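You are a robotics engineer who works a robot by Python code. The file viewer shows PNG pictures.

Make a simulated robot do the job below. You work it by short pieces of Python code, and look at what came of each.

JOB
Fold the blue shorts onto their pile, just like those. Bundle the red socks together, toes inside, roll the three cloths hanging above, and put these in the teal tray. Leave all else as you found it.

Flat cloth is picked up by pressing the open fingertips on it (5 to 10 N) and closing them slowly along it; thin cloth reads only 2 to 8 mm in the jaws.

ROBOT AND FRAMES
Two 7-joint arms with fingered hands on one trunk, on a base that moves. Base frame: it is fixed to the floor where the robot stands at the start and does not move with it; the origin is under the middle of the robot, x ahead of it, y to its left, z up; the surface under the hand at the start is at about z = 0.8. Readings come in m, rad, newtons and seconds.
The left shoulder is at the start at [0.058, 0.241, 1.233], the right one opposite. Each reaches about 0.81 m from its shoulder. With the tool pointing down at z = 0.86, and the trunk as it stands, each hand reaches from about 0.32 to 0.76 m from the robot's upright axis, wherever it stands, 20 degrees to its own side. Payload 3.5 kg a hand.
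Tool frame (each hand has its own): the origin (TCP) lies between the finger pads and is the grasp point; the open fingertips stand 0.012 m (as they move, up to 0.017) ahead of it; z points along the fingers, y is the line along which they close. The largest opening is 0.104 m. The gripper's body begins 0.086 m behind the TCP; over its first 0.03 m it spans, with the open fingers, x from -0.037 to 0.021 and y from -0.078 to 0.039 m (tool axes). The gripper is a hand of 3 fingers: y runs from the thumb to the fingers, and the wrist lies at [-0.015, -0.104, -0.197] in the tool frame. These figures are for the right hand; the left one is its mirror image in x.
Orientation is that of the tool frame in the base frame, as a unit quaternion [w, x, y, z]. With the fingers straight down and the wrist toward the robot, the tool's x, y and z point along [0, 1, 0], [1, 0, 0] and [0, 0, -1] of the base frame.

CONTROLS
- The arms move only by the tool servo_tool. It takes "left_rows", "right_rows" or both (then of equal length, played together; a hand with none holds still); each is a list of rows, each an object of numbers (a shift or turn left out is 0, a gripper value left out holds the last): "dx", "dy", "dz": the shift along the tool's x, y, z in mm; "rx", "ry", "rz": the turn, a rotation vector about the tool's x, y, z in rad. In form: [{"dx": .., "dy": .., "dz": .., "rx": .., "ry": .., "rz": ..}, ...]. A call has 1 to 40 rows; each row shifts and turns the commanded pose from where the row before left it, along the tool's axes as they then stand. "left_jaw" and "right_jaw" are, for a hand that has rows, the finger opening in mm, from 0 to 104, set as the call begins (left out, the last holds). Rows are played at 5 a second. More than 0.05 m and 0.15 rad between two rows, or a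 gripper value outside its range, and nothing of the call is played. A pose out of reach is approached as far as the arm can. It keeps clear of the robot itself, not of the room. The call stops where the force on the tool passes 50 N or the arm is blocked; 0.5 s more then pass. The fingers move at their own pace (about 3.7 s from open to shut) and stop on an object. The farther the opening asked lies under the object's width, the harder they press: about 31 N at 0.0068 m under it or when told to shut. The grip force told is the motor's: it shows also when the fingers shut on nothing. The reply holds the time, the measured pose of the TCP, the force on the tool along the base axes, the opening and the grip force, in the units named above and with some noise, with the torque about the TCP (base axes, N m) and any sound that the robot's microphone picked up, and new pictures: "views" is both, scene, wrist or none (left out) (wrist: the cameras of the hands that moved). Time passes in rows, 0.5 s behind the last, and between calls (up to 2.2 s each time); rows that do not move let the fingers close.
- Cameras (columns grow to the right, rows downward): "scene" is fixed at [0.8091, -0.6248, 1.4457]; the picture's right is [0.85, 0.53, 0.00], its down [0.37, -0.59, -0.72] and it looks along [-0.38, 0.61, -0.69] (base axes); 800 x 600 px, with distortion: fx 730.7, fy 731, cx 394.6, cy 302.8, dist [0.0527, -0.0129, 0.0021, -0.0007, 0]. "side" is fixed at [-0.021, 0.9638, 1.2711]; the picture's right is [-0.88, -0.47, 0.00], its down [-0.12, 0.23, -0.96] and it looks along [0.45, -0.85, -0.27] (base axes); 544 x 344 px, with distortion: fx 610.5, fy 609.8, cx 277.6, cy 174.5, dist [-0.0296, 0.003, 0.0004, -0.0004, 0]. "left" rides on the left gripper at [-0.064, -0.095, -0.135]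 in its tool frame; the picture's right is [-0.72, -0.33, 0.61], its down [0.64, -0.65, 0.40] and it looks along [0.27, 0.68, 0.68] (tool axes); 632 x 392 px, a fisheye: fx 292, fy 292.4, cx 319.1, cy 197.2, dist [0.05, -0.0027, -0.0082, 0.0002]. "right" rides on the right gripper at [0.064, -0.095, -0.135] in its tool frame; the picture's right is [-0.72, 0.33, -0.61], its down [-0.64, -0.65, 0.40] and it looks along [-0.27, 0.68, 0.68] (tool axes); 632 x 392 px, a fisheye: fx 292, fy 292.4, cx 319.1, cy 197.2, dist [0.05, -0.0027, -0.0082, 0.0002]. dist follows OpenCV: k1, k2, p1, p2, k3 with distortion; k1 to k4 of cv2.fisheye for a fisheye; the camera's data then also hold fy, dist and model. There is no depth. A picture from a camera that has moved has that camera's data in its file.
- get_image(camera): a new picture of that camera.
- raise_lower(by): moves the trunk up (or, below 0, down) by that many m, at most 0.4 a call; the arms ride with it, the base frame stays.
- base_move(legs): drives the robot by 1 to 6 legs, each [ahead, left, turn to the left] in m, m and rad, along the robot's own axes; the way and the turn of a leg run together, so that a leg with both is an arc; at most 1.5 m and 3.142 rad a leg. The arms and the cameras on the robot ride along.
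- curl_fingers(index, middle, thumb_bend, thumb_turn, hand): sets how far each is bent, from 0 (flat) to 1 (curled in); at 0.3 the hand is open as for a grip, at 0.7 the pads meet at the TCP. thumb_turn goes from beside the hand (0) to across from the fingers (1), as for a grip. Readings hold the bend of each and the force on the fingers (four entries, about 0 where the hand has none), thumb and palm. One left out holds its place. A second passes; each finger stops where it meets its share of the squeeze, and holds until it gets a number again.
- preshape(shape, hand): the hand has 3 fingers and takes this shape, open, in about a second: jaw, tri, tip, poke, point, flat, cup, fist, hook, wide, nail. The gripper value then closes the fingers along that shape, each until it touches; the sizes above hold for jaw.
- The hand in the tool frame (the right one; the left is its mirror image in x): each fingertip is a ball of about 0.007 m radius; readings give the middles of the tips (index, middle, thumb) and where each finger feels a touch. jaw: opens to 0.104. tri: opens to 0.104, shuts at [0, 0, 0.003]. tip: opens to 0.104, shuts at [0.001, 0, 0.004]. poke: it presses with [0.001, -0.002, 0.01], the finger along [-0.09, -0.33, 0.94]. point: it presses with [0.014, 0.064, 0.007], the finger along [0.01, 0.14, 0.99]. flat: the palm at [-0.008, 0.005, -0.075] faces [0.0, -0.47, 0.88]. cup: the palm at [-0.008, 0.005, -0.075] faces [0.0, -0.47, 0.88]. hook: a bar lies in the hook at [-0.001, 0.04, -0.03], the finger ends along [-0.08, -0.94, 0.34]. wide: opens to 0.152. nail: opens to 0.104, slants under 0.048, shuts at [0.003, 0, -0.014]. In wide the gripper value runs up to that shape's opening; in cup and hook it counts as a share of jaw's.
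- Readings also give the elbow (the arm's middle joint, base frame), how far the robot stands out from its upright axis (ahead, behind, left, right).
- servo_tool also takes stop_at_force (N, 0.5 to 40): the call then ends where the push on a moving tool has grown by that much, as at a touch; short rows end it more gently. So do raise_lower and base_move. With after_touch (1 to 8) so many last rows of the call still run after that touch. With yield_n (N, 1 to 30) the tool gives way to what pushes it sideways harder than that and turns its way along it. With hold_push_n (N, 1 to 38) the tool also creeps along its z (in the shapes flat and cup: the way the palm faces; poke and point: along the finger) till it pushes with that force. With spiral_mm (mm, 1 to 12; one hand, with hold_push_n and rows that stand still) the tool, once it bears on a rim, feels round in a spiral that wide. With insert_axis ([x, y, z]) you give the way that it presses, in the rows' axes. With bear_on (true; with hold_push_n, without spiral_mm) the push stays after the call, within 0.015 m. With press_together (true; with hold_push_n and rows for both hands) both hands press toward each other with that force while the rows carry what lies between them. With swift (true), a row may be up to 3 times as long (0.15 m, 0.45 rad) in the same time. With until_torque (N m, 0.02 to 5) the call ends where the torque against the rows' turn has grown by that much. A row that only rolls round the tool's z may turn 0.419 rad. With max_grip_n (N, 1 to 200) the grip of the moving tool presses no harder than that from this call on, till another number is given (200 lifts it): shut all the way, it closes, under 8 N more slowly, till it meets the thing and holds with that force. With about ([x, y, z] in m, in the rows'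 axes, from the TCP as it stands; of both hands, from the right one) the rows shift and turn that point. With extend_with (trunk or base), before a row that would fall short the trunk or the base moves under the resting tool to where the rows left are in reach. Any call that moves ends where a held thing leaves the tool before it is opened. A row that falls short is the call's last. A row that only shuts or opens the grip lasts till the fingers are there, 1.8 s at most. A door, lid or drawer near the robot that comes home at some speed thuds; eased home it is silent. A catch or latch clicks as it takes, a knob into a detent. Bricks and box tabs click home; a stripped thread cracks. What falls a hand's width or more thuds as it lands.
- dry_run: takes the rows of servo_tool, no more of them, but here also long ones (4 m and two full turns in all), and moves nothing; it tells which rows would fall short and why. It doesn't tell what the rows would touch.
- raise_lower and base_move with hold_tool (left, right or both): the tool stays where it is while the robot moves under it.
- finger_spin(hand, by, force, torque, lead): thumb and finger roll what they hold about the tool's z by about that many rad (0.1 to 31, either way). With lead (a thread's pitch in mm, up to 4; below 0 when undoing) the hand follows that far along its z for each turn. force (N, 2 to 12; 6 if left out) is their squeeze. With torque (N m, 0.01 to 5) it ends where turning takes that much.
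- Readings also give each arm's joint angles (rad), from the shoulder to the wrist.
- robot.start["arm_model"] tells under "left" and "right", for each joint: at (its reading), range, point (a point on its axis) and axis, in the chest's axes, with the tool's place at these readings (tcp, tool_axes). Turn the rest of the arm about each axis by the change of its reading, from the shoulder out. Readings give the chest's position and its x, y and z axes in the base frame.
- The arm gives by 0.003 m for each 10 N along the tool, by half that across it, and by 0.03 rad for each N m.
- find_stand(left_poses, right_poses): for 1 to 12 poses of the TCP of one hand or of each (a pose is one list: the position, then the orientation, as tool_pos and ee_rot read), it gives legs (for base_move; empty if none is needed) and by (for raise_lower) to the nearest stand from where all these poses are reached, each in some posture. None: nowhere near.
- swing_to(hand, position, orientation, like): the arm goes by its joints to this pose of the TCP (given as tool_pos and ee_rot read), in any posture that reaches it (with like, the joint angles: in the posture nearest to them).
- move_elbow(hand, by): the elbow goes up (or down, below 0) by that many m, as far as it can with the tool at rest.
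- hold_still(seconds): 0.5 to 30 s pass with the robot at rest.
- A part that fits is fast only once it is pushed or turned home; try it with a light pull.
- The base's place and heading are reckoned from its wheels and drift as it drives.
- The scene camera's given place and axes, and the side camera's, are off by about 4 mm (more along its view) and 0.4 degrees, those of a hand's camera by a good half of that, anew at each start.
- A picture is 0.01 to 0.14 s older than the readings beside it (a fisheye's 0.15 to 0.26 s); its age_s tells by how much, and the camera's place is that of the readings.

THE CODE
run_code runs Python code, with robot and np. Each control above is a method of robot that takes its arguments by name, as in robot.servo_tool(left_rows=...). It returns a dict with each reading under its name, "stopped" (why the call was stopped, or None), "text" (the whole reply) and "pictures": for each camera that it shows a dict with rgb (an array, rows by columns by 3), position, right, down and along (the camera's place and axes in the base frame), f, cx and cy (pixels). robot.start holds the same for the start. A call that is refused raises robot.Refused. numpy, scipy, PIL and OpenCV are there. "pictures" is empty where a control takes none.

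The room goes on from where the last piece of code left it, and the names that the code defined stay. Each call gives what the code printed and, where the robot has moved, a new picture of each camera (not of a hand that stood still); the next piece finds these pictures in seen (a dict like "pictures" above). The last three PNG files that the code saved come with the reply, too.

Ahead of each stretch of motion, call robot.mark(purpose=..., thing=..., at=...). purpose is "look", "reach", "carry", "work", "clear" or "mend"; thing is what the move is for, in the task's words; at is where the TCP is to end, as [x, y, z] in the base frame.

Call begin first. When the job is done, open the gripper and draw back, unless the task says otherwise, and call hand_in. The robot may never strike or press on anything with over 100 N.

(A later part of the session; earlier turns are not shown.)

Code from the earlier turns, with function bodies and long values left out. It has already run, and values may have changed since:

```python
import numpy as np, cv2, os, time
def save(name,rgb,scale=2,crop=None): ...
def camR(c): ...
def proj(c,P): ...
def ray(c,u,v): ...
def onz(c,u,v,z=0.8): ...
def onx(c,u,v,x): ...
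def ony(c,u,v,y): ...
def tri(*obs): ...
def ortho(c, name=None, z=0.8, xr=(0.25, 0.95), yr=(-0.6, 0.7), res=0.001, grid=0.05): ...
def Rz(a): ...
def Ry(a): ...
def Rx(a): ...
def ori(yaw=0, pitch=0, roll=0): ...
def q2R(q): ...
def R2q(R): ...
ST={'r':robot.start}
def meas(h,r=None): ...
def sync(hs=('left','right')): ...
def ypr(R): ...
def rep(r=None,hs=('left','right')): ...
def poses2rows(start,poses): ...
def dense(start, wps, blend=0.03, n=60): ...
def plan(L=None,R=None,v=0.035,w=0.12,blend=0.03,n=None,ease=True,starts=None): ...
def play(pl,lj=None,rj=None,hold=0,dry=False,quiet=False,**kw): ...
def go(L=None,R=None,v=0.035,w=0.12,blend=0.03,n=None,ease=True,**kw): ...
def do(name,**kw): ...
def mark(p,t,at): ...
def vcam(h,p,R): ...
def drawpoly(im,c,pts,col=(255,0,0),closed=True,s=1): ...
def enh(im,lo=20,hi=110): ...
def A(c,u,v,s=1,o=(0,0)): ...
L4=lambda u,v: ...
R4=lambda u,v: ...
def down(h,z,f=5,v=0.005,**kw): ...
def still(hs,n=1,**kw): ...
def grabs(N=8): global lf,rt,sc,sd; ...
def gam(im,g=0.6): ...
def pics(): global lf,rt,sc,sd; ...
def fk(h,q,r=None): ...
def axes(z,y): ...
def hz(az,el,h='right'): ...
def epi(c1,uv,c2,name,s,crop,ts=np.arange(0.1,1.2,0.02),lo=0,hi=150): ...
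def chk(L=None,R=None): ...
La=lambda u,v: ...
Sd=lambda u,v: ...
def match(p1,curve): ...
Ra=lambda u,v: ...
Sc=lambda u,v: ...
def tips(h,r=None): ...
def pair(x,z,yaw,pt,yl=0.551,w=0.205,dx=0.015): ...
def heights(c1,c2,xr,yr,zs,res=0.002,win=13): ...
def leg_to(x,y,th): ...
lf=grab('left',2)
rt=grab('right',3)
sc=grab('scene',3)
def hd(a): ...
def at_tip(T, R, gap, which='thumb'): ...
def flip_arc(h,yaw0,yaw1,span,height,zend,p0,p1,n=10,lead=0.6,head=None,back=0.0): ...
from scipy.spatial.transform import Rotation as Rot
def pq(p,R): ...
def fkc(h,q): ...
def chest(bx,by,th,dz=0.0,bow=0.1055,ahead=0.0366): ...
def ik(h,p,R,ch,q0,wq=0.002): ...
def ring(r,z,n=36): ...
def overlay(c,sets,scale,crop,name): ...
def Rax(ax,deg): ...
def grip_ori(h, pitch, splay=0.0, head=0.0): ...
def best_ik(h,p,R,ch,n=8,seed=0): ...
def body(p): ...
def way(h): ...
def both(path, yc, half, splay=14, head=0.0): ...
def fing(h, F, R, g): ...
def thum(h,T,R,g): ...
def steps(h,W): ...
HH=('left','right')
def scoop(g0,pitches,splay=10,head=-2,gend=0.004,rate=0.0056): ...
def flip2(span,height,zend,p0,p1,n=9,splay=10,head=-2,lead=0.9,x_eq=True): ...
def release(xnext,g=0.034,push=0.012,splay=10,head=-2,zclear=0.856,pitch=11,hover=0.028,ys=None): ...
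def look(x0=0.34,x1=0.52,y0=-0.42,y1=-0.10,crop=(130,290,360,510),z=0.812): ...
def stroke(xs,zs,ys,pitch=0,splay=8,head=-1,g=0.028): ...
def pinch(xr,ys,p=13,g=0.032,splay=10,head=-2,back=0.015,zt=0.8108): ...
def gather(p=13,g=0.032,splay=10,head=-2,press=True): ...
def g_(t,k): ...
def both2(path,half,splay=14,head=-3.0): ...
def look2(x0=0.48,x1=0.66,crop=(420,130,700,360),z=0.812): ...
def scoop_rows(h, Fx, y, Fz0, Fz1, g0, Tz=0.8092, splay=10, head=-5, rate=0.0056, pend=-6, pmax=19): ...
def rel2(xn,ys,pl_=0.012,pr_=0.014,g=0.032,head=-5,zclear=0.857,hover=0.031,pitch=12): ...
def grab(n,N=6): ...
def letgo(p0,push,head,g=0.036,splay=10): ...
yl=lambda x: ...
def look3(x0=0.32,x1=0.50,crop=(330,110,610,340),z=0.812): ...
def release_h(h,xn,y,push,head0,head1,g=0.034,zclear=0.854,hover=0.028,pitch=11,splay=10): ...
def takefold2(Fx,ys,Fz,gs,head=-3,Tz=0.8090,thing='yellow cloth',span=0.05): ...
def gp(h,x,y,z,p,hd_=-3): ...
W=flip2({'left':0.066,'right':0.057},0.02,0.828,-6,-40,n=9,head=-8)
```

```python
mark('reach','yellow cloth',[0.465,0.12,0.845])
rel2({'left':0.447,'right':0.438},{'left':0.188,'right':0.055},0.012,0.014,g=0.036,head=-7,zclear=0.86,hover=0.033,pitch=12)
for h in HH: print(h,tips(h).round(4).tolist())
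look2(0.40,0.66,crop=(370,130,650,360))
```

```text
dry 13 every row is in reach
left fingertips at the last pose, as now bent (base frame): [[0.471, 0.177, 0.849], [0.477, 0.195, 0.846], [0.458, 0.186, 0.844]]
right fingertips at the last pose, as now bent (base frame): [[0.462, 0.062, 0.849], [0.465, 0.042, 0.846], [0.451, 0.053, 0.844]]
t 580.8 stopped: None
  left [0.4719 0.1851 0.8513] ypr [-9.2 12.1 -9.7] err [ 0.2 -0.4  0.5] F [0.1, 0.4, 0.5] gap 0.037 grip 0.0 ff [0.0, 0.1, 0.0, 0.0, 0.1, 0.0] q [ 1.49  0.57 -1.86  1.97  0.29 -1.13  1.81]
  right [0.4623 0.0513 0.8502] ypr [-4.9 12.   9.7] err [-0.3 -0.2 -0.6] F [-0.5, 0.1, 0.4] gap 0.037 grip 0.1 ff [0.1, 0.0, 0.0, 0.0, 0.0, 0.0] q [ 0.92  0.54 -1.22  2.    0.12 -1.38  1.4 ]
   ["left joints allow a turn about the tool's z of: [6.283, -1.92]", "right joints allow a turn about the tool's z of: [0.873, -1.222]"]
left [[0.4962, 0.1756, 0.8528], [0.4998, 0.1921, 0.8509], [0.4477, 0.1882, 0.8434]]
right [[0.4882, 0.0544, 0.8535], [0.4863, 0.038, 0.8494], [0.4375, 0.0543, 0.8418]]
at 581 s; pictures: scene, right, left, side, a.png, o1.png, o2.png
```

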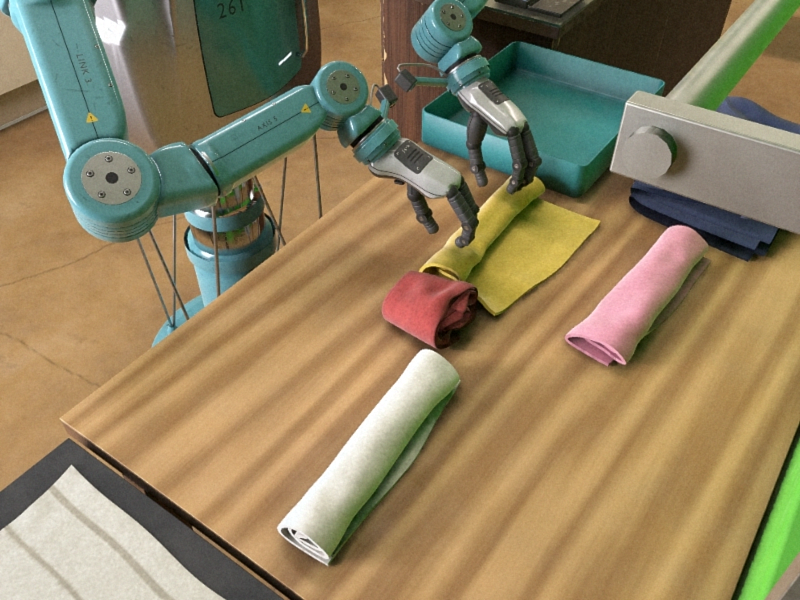

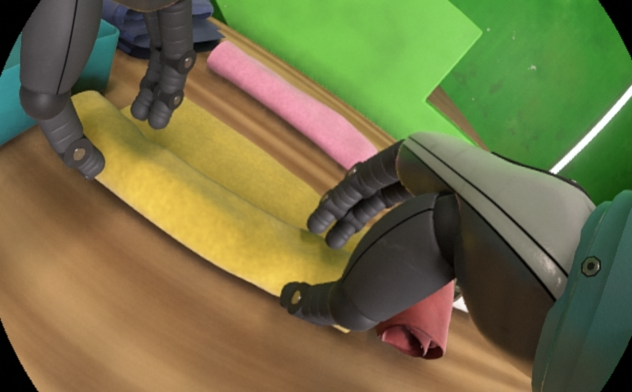

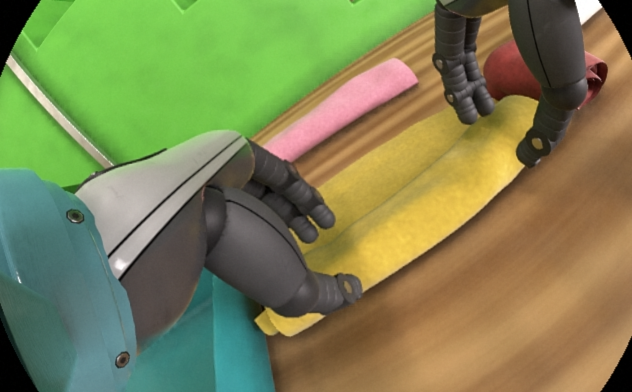

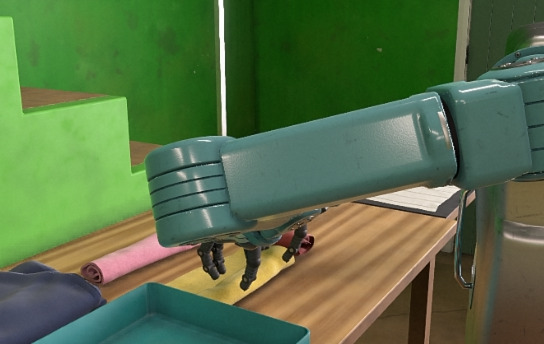

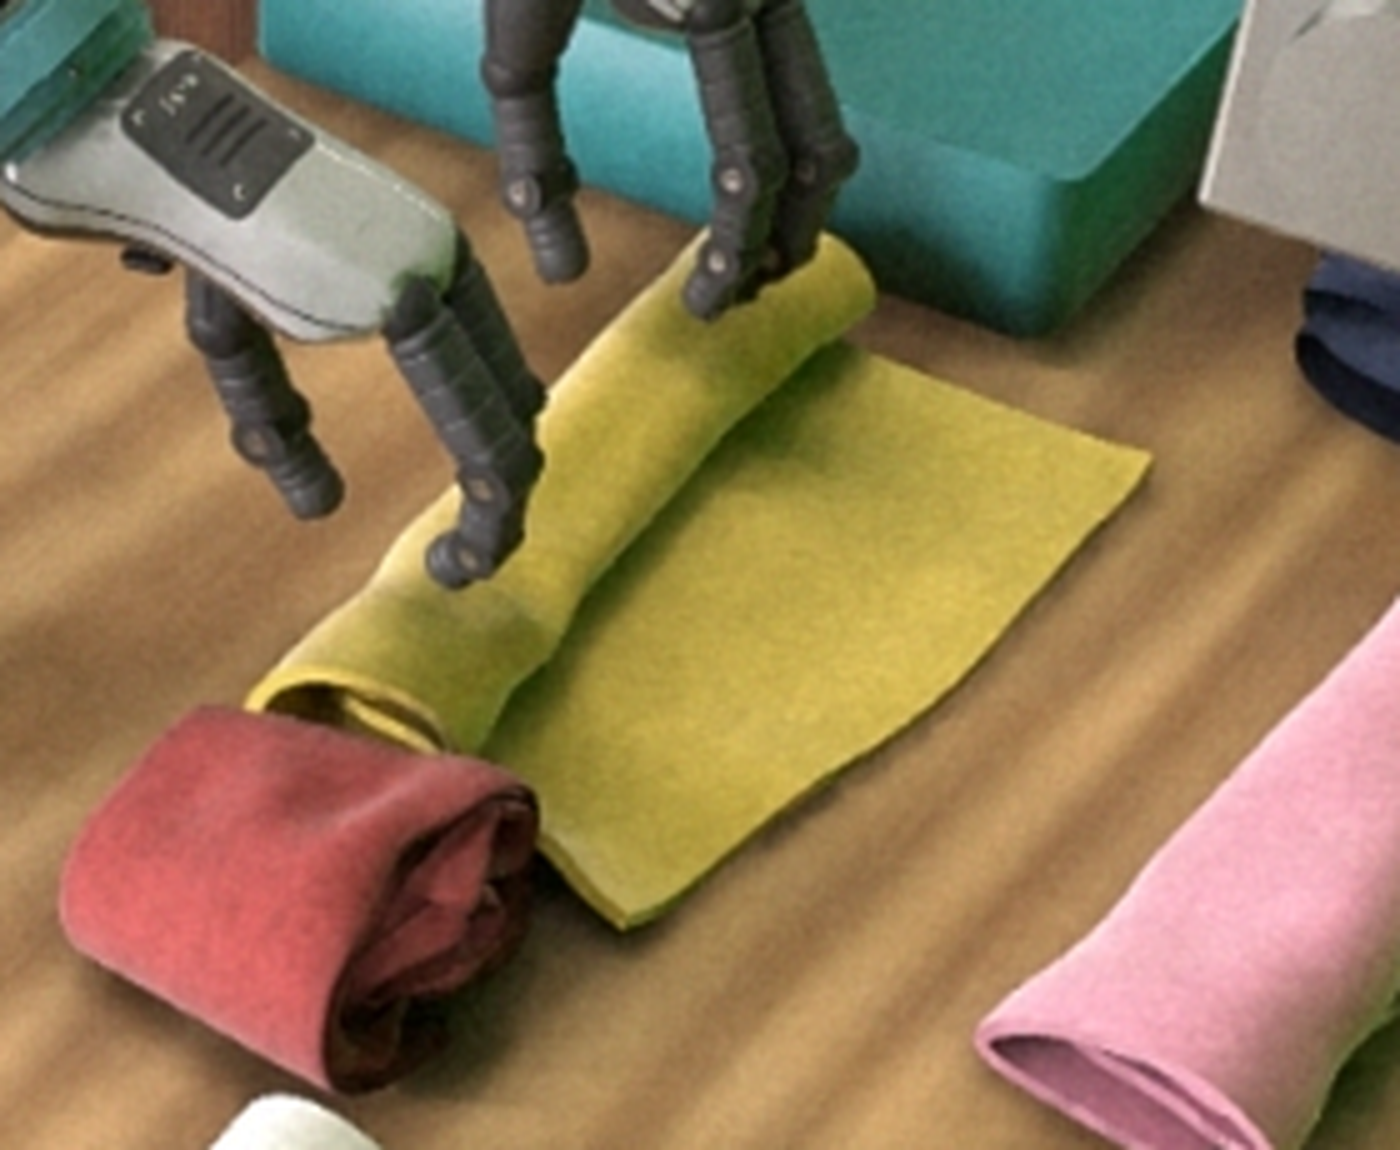

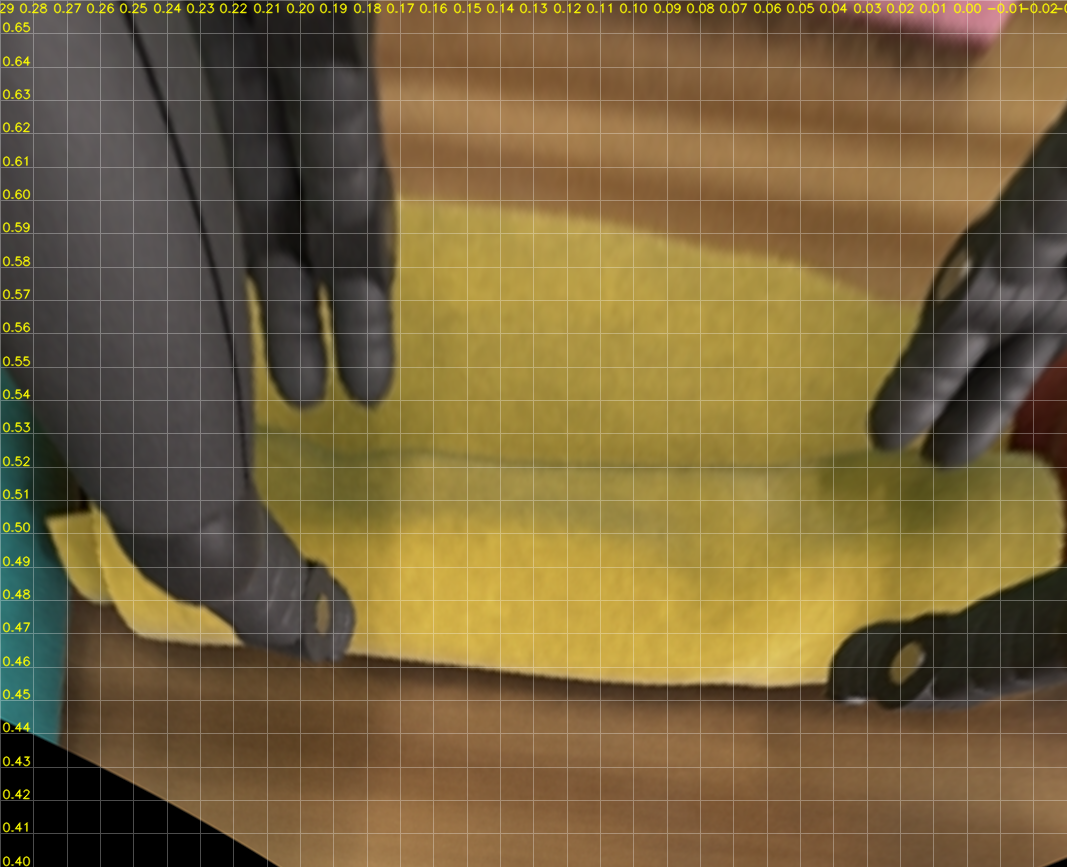

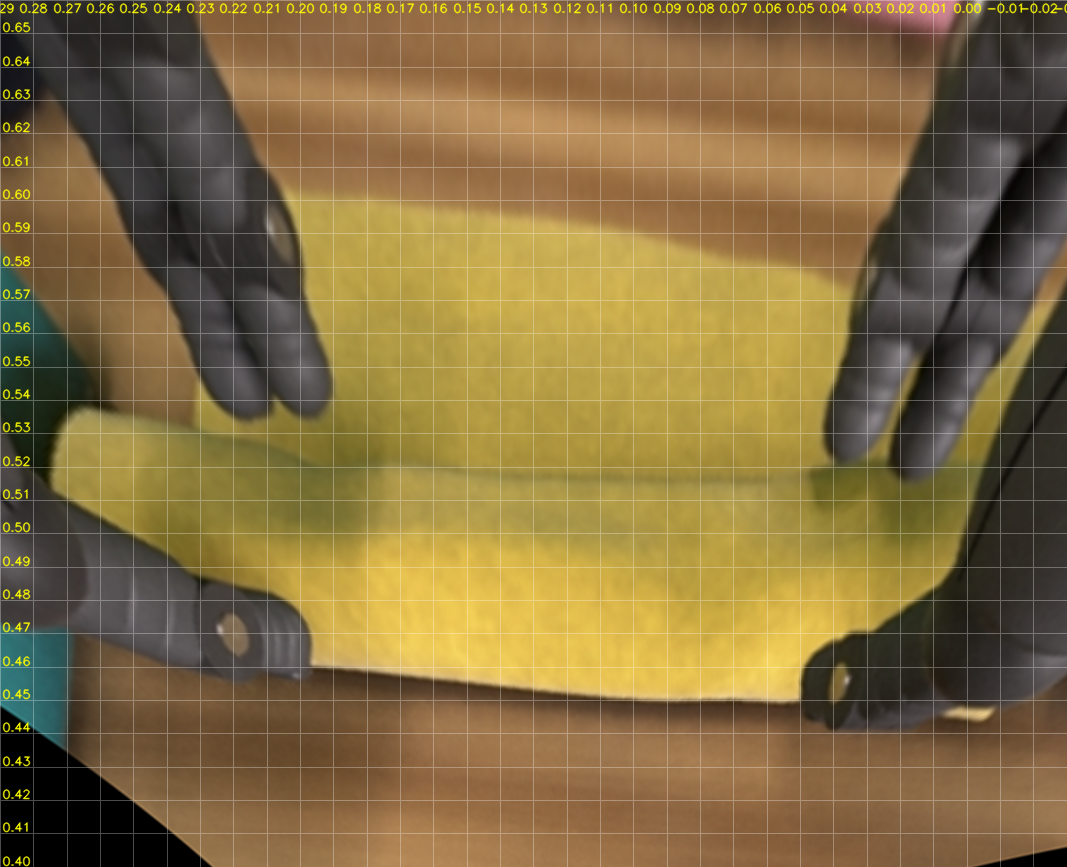

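```python
ok=takefold2({'left':0.496,'right':0.486},{'left':0.182,'right':0.056},0.8215,{'left':0.036,'right':0.036},head=-7,Tz=0.8088,thing='yellow cloth',span=0.06)
print(ok)
look2(0.40,0.66,crop=(370,130,650,360))
```

```text
dry 15 every row is in reach
left fingertips at the last pose, as now bent (base frame): [[0.511, 0.166, 0.823], [0.514, 0.182, 0.82], [0.462, 0.178, 0.828]]
right fingertips at the last pose, as now bent (base frame): [[0.503, 0.057, 0.823], [0.501, 0.041, 0.82], [0.452, 0.058, 0.828]]
t 582.0 stopped: None
  left [0.4714 0.1776 0.8197] ypr [-10.   16.8  -9.5] err [ 0.6 -0.2  0.4] F [0.1, 0.7, 1.3] gap 0.0374 grip 0.1 ff [0.0, 0.1, 0.0, 0.0, 0.4, 0.1] q [ 1.39  0.53 -1.89  1.92  0.08 -1.14  1.9 ]
  right [0.4616 0.0551 0.8203] ypr [-4.1 16.7  9.4] err [ 0.4 -0.2  1. ] F [-0.6, 0.3, 2.9] gap 0.037 grip 0.2 ff [0.0, 0.0, 0.1, 0.0, 0.0, 0.1] q [ 0.84  0.53 -1.26  1.95 -0.07 -1.3   1.46]
   ["left joints allow a turn about the tool's z of: [6.109, -1.92]", "right joints allow a turn about the tool's z of: [1.396, -6.283]"]
left [[0.4955, 0.1681, 0.8233], [0.4986, 0.1846, 0.8221], [0.4479, 0.1806, 0.8098]]
right [[0.4872, 0.0583, 0.8257], [0.4864, 0.042, 0.8224], [0.4376, 0.0581, 0.8098]]
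t 584.5 stopped: None
  left [0.4883 0.176  0.8288] ypr [ -6.2  -5.9 -10. ] err [0.9 0.2 0.3] F [1.1, 0.0, 0.1] gap 0.0022 grip 15.5 ff [0.1, 0.1, 0.0, 0.1, 0.1, 0.0] q [ 1.58  0.45 -1.87  1.67  0.83 -0.95  1.53]
  right [0.4782 0.0536 0.8286] ypr [-7.9 -6.1  9.8] err [0.4 0.3 0.1] F [0.6, 0.1, 1.2] gap 0.0033 grip 14.9 ff [0.0, 0.0, 0.0, 0.0, 0.0, 0.0] q [ 1.02  0.46 -1.15  1.73  0.53 -1.37  1.24]
   ["left joints allow a turn about the tool's z of: [0.524, -1.92]", "right joints allow a turn about the tool's z of: [1.92, -2.269]"]
left [[0.4925, 0.1691, 0.824], [0.4993, 0.1853, 0.8214], [0.472, 0.1778, 0.8273]] 0.0244
right [[0.4854, 0.0596, 0.8257], [0.4829, 0.043, 0.8215], [0.4654, 0.0557, 0.8273]] 0.0196
True
at 585 s; pictures: scene, right, left, side, a.png, o1.png, o2.png
```

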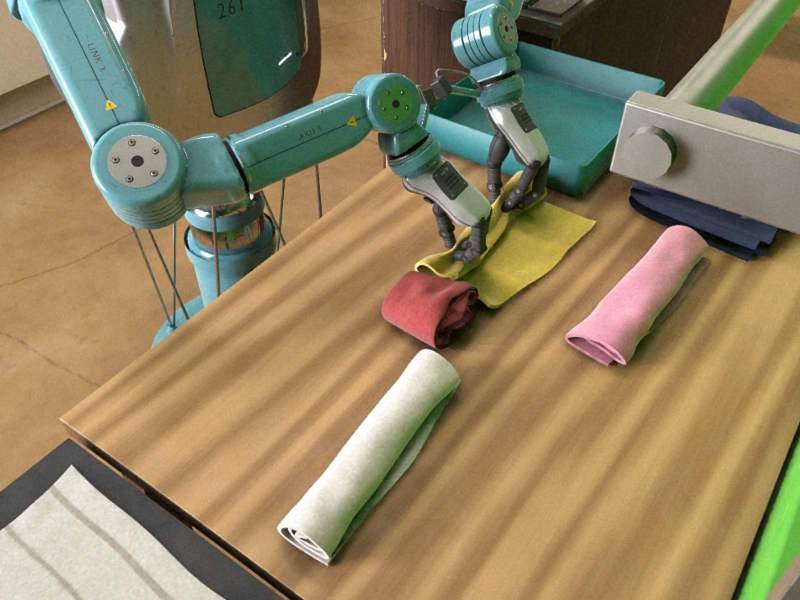

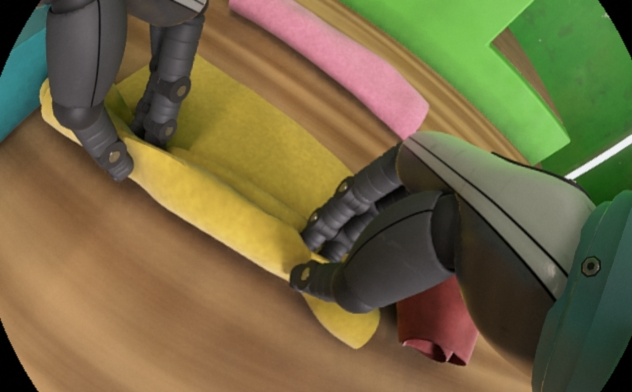

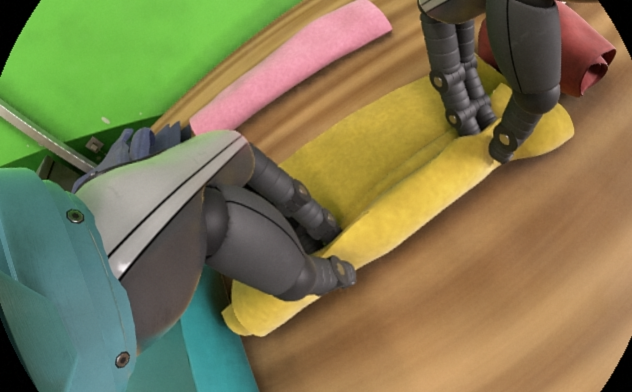

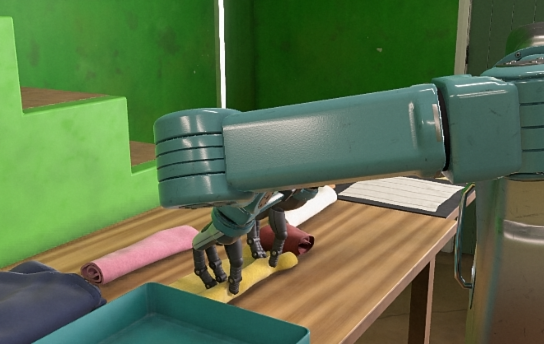

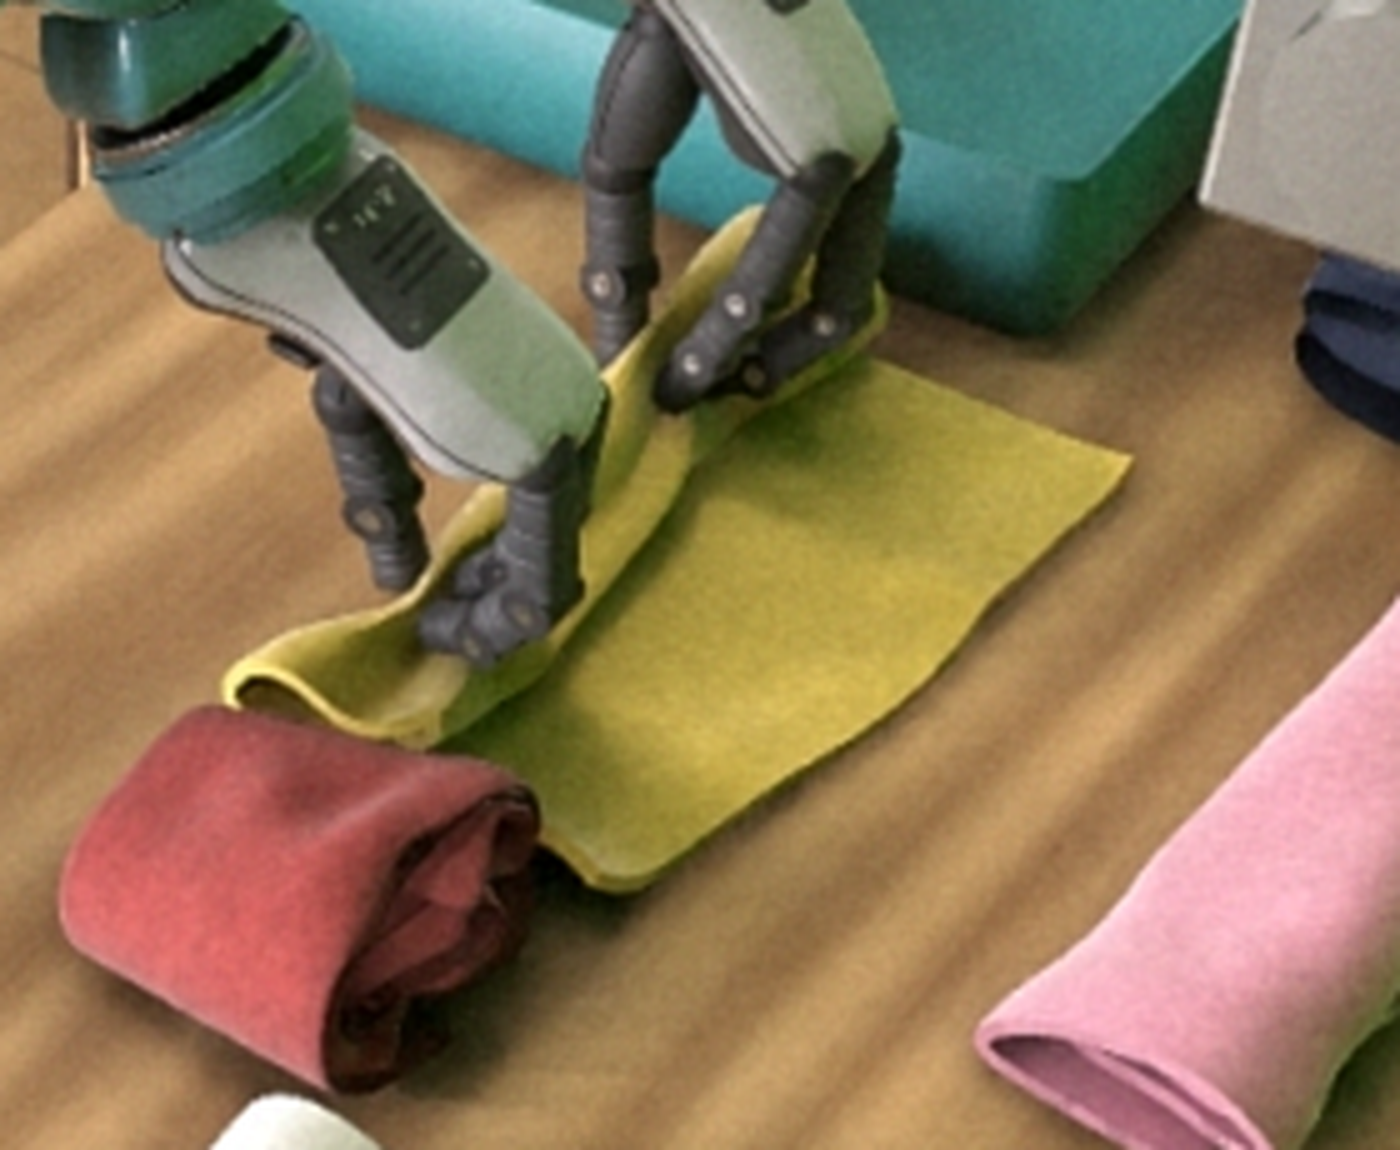

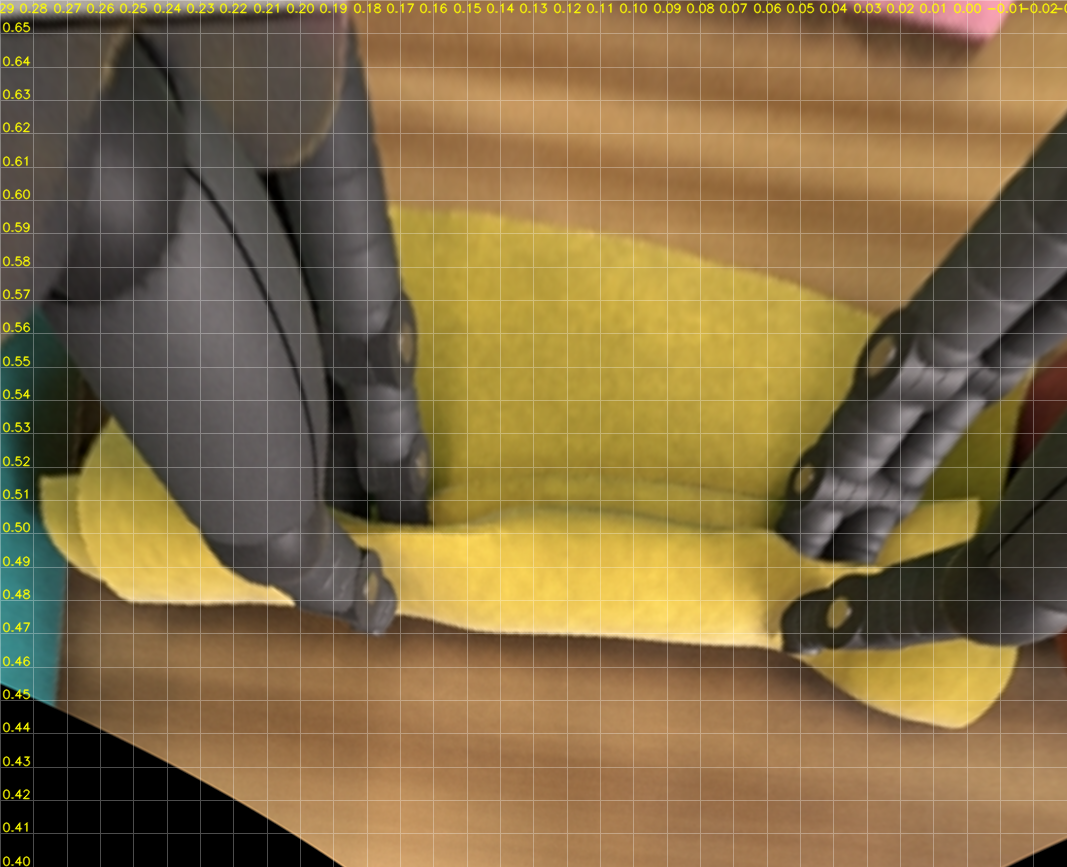

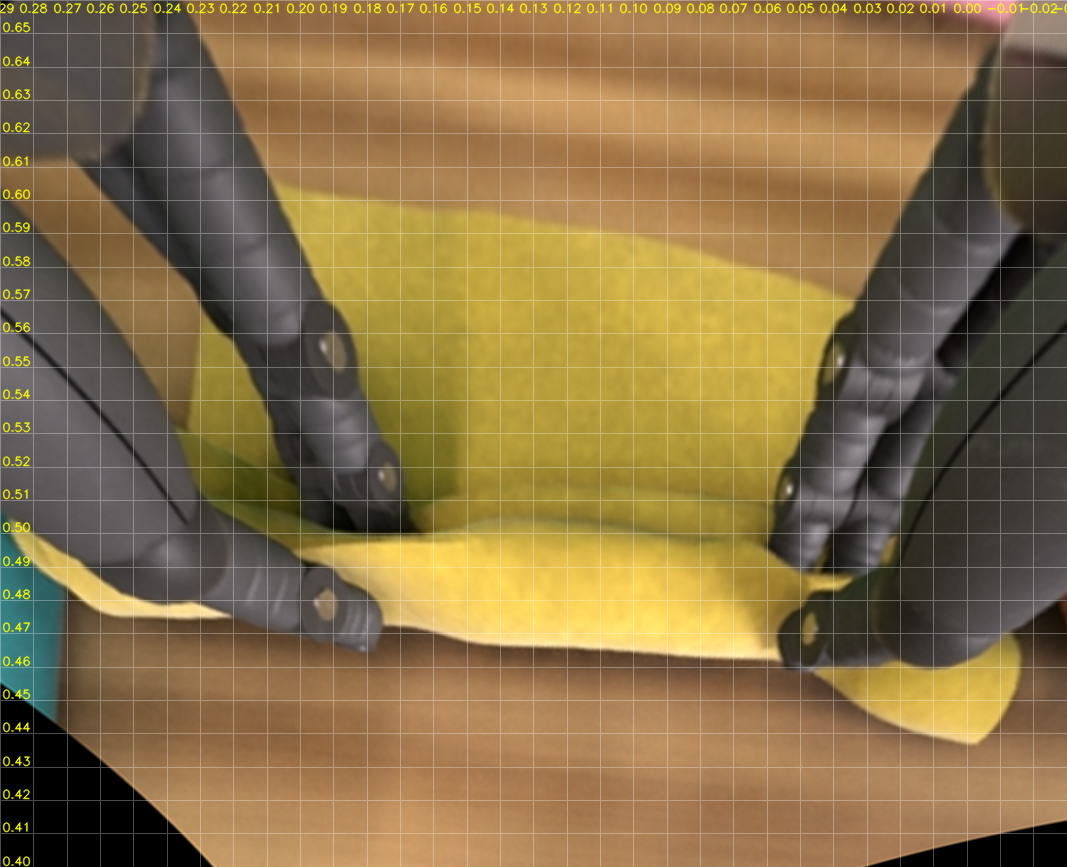

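```python
for p1 in (-40,-34,-30):
    W=flip2({'left':0.063,'right':0.057},0.02,0.829,-6,p1,n=9,head=-8)
    rr=play(W,dry=True)
print(W['left'][-1][0],W['right'][-1][0])
def P7(p,R):
    q=Rot.from_matrix(R).as_quat(); return [float(v) for v in p]+[float(q[3]),float(q[0]),float(q[1]),float(q[2])]
def fs(L,R):
    r=robot.find_stand(left_poses=[P7(*x) for x in L],right_poses=[P7(*x) for x in R]) if (L and R) else (robot.find_stand(left_poses=[P7(*x) for x in L]) if L else robot.find_stand(right_poses=[P7(*x) for x in R]))
    print(r['text'] if isinstance(r,dict) and 'text' in r else r); return r
L=[gp('left',0.551,0.168,0.829,-40,-8),gp('left',0.61,0.16,0.83,-28,-8)]
R=[gp('right',0.535,0.046,0.829,-40,-8),gp('right',0.59,0.04,0.83,-28,-8)]
r=fs(L,R)
L2=L+[gp('left',0.335,0.51,0.83,-15,-3),gp('left',0.37,0.51,0.90,0,-3)]
R2=R+[gp('right',0.328,0.38,0.83,-15,-3),gp('right',0.37,0.38,0.90,0,-3)]
r=fs(L2,R2)
r=fs(L2[2:],R2[2:])
print(ST['r']['robot x, y, heading'])
```

```text
dry 9 left hand would fall short: row 8, 9 (row 8: the arm is stretched; short by 0.007 m and 0.052 rad; the last pose is in reach with the trunk moved by -0.15 m; with extend_with the robot looks for a place from which the rows are in reach)
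left fingertips at the last pose, as now bent (base frame): [[0.552, 0.163, 0.821], [0.555, 0.176, 0.818], [0.537, 0.169, 0.834]]
right fingertips at the last pose, as now bent (base frame): [[0.54, 0.053, 0.823], [0.535, 0.036, 0.82], [0.523, 0.048, 0.835]]
dry 9 left hand would fall short: row 9 (row 9: the arm is stretched; short by 0.003 m and 0.0 rad; the last pose is in reach with the trunk moved by -0.1 m; with extend_with the robot looks for a place from which the rows are in reach)
left fingertips at the last pose, as now bent (base frame): [[0.552, 0.162, 0.822], [0.556, 0.176, 0.819], [0.537, 0.169, 0.833]]
right fingertips at the last pose, as now bent (base frame): [[0.54, 0.052, 0.824], [0.535, 0.035, 0.82], [0.522, 0.048, 0.834]]
dry 9 every row is in reach
left fingertips at the last pose, as now bent (base frame): [[0.553, 0.163, 0.822], [0.557, 0.176, 0.819], [0.536, 0.169, 0.832]]
right fingertips at the last pose, as now bent (base frame): [[0.541, 0.052, 0.824], [0.536, 0.035, 0.82], [0.522, 0.048, 0.833]]
[0.5507 0.1672 0.829 ] [0.5346 0.0457 0.829 ]
legs: [[0.15, -0.075, 0.0]]
by: 0.0
legs: None
by: None
legs: [[0.0, 0.075, 0.0]]
by: 0.0
[-0.0557, 0.1536, -0.056]
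at 585 s; pictures: scene, side
```

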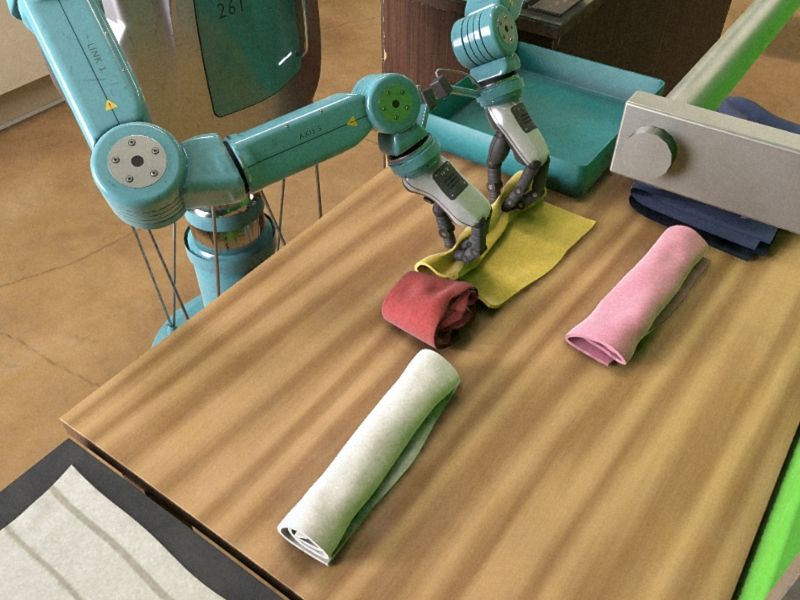

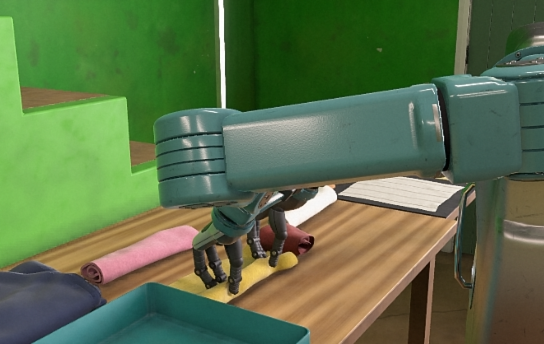

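```python
mark('work','yellow cloth',[0.543,0.106,0.829])
lg=leg_to(0.018,0.135,-0.056); print(lg)
r=do('base_move',legs=[lg],hold_tool='both'); rep(); print(r['robot x, y, heading'])
sync()
ok=True
for h in HH:
    t=tips(h); d=np.linalg.norm(t[:2].mean(0)-t[2]); print(h,t.round(4).tolist(),round(d,4)); ok&=d>0.011
W=flip2({'left':0.063,'right':0.057},0.02,0.829,-6,-40,n=9,head=-8)
rr=play(W,dry=True)
if ok and 'every row' in rr['text'] and not r['stopped']:
    play(W)
    for h in HH: print(h,tips(h).round(4).tolist())
look2(0.44,0.70,crop=(370,130,650,360))
```

```text
[0.07462552427269845, -0.014445799632588519, 0.0]
t 587.0 stopped: None
  left [0.4867 0.1745 0.8291] ypr [-6.3 -5.8 -9.9] err [-1.6 -1.5  0.3] F [0.8, -1.0, 0.5] gap 0.0015 grip 14.9 ff [0.0, 0.0, 0.1, 0.1, 0.0, 0.0] q [ 1.56  0.57 -1.9   2.01  0.67 -1.1   1.73]
  right [0.4764 0.0525 0.829 ] ypr [-8.2 -5.9  9.8] err [-1.8 -1.1  0.4] F [0.8, 1.5, 1.0] gap 0.0033 grip 15.0 ff [0.1, 0.0, 0.0, 0.0, 0.0, 0.0] q [ 0.94  0.5  -1.2   2.01  0.42 -1.52  1.41]
[0.0199, 0.137, -0.056]
left [[0.4914, 0.17, 0.824], [0.4961, 0.1832, 0.8232], [0.4726, 0.1775, 0.8259]] 0.0213
right [[0.4836, 0.0584, 0.8262], [0.481, 0.0419, 0.822], [0.4636, 0.0547, 0.8277]] 0.0196
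dry 9 every row is in reach
left fingertips at the last pose, as now bent (base frame): [[0.55, 0.161, 0.822], [0.554, 0.174, 0.819], [0.536, 0.168, 0.835]]
right fingertips at the last pose, as now bent (base frame): [[0.538, 0.051, 0.823], [0.533, 0.034, 0.82], [0.522, 0.047, 0.835]]
t 589.1 stopped: None
  left [0.5491 0.1647 0.829 ] ypr [ -1.5 -40.4  -7.8] err [ 0. -1.  0.] F [0.3, 0.1, 0.7] gap 0.0007 grip 15.2 ff [0.0, 0.0, 0.1, 0.0, 0.0, 0.0] q [ 1.54  0.23 -1.73  1.04  1.66 -1.25  0.81]
  right [0.5332 0.0444 0.8292] ypr [-14.2 -40.6   7.8] err [ 0.4 -0.2  0.2] F [1.1, -1.2, 1.1] gap 0.003 grip 15.3 ff [0.0, 0.0, 0.0, 0.0, 0.1, 0.0] q [ 1.16  0.23 -1.01  1.17  1.04 -1.61  0.94]
   ["left joints allow a turn about the tool's z of: [1.047, -0.873]", "right joints allow a turn about the tool's z of: [0.873, -1.396]"]
left [[0.5504, 0.1607, 0.8231], [0.5526, 0.1744, 0.8192], [0.5351, 0.167, 0.8362]]
right [[0.5375, 0.0516, 0.8243], [0.5326, 0.034, 0.8207], [0.5219, 0.0465, 0.8354]]
at 589 s; pictures: scene, right, left, side, a.png, o1.png, o2.png
```

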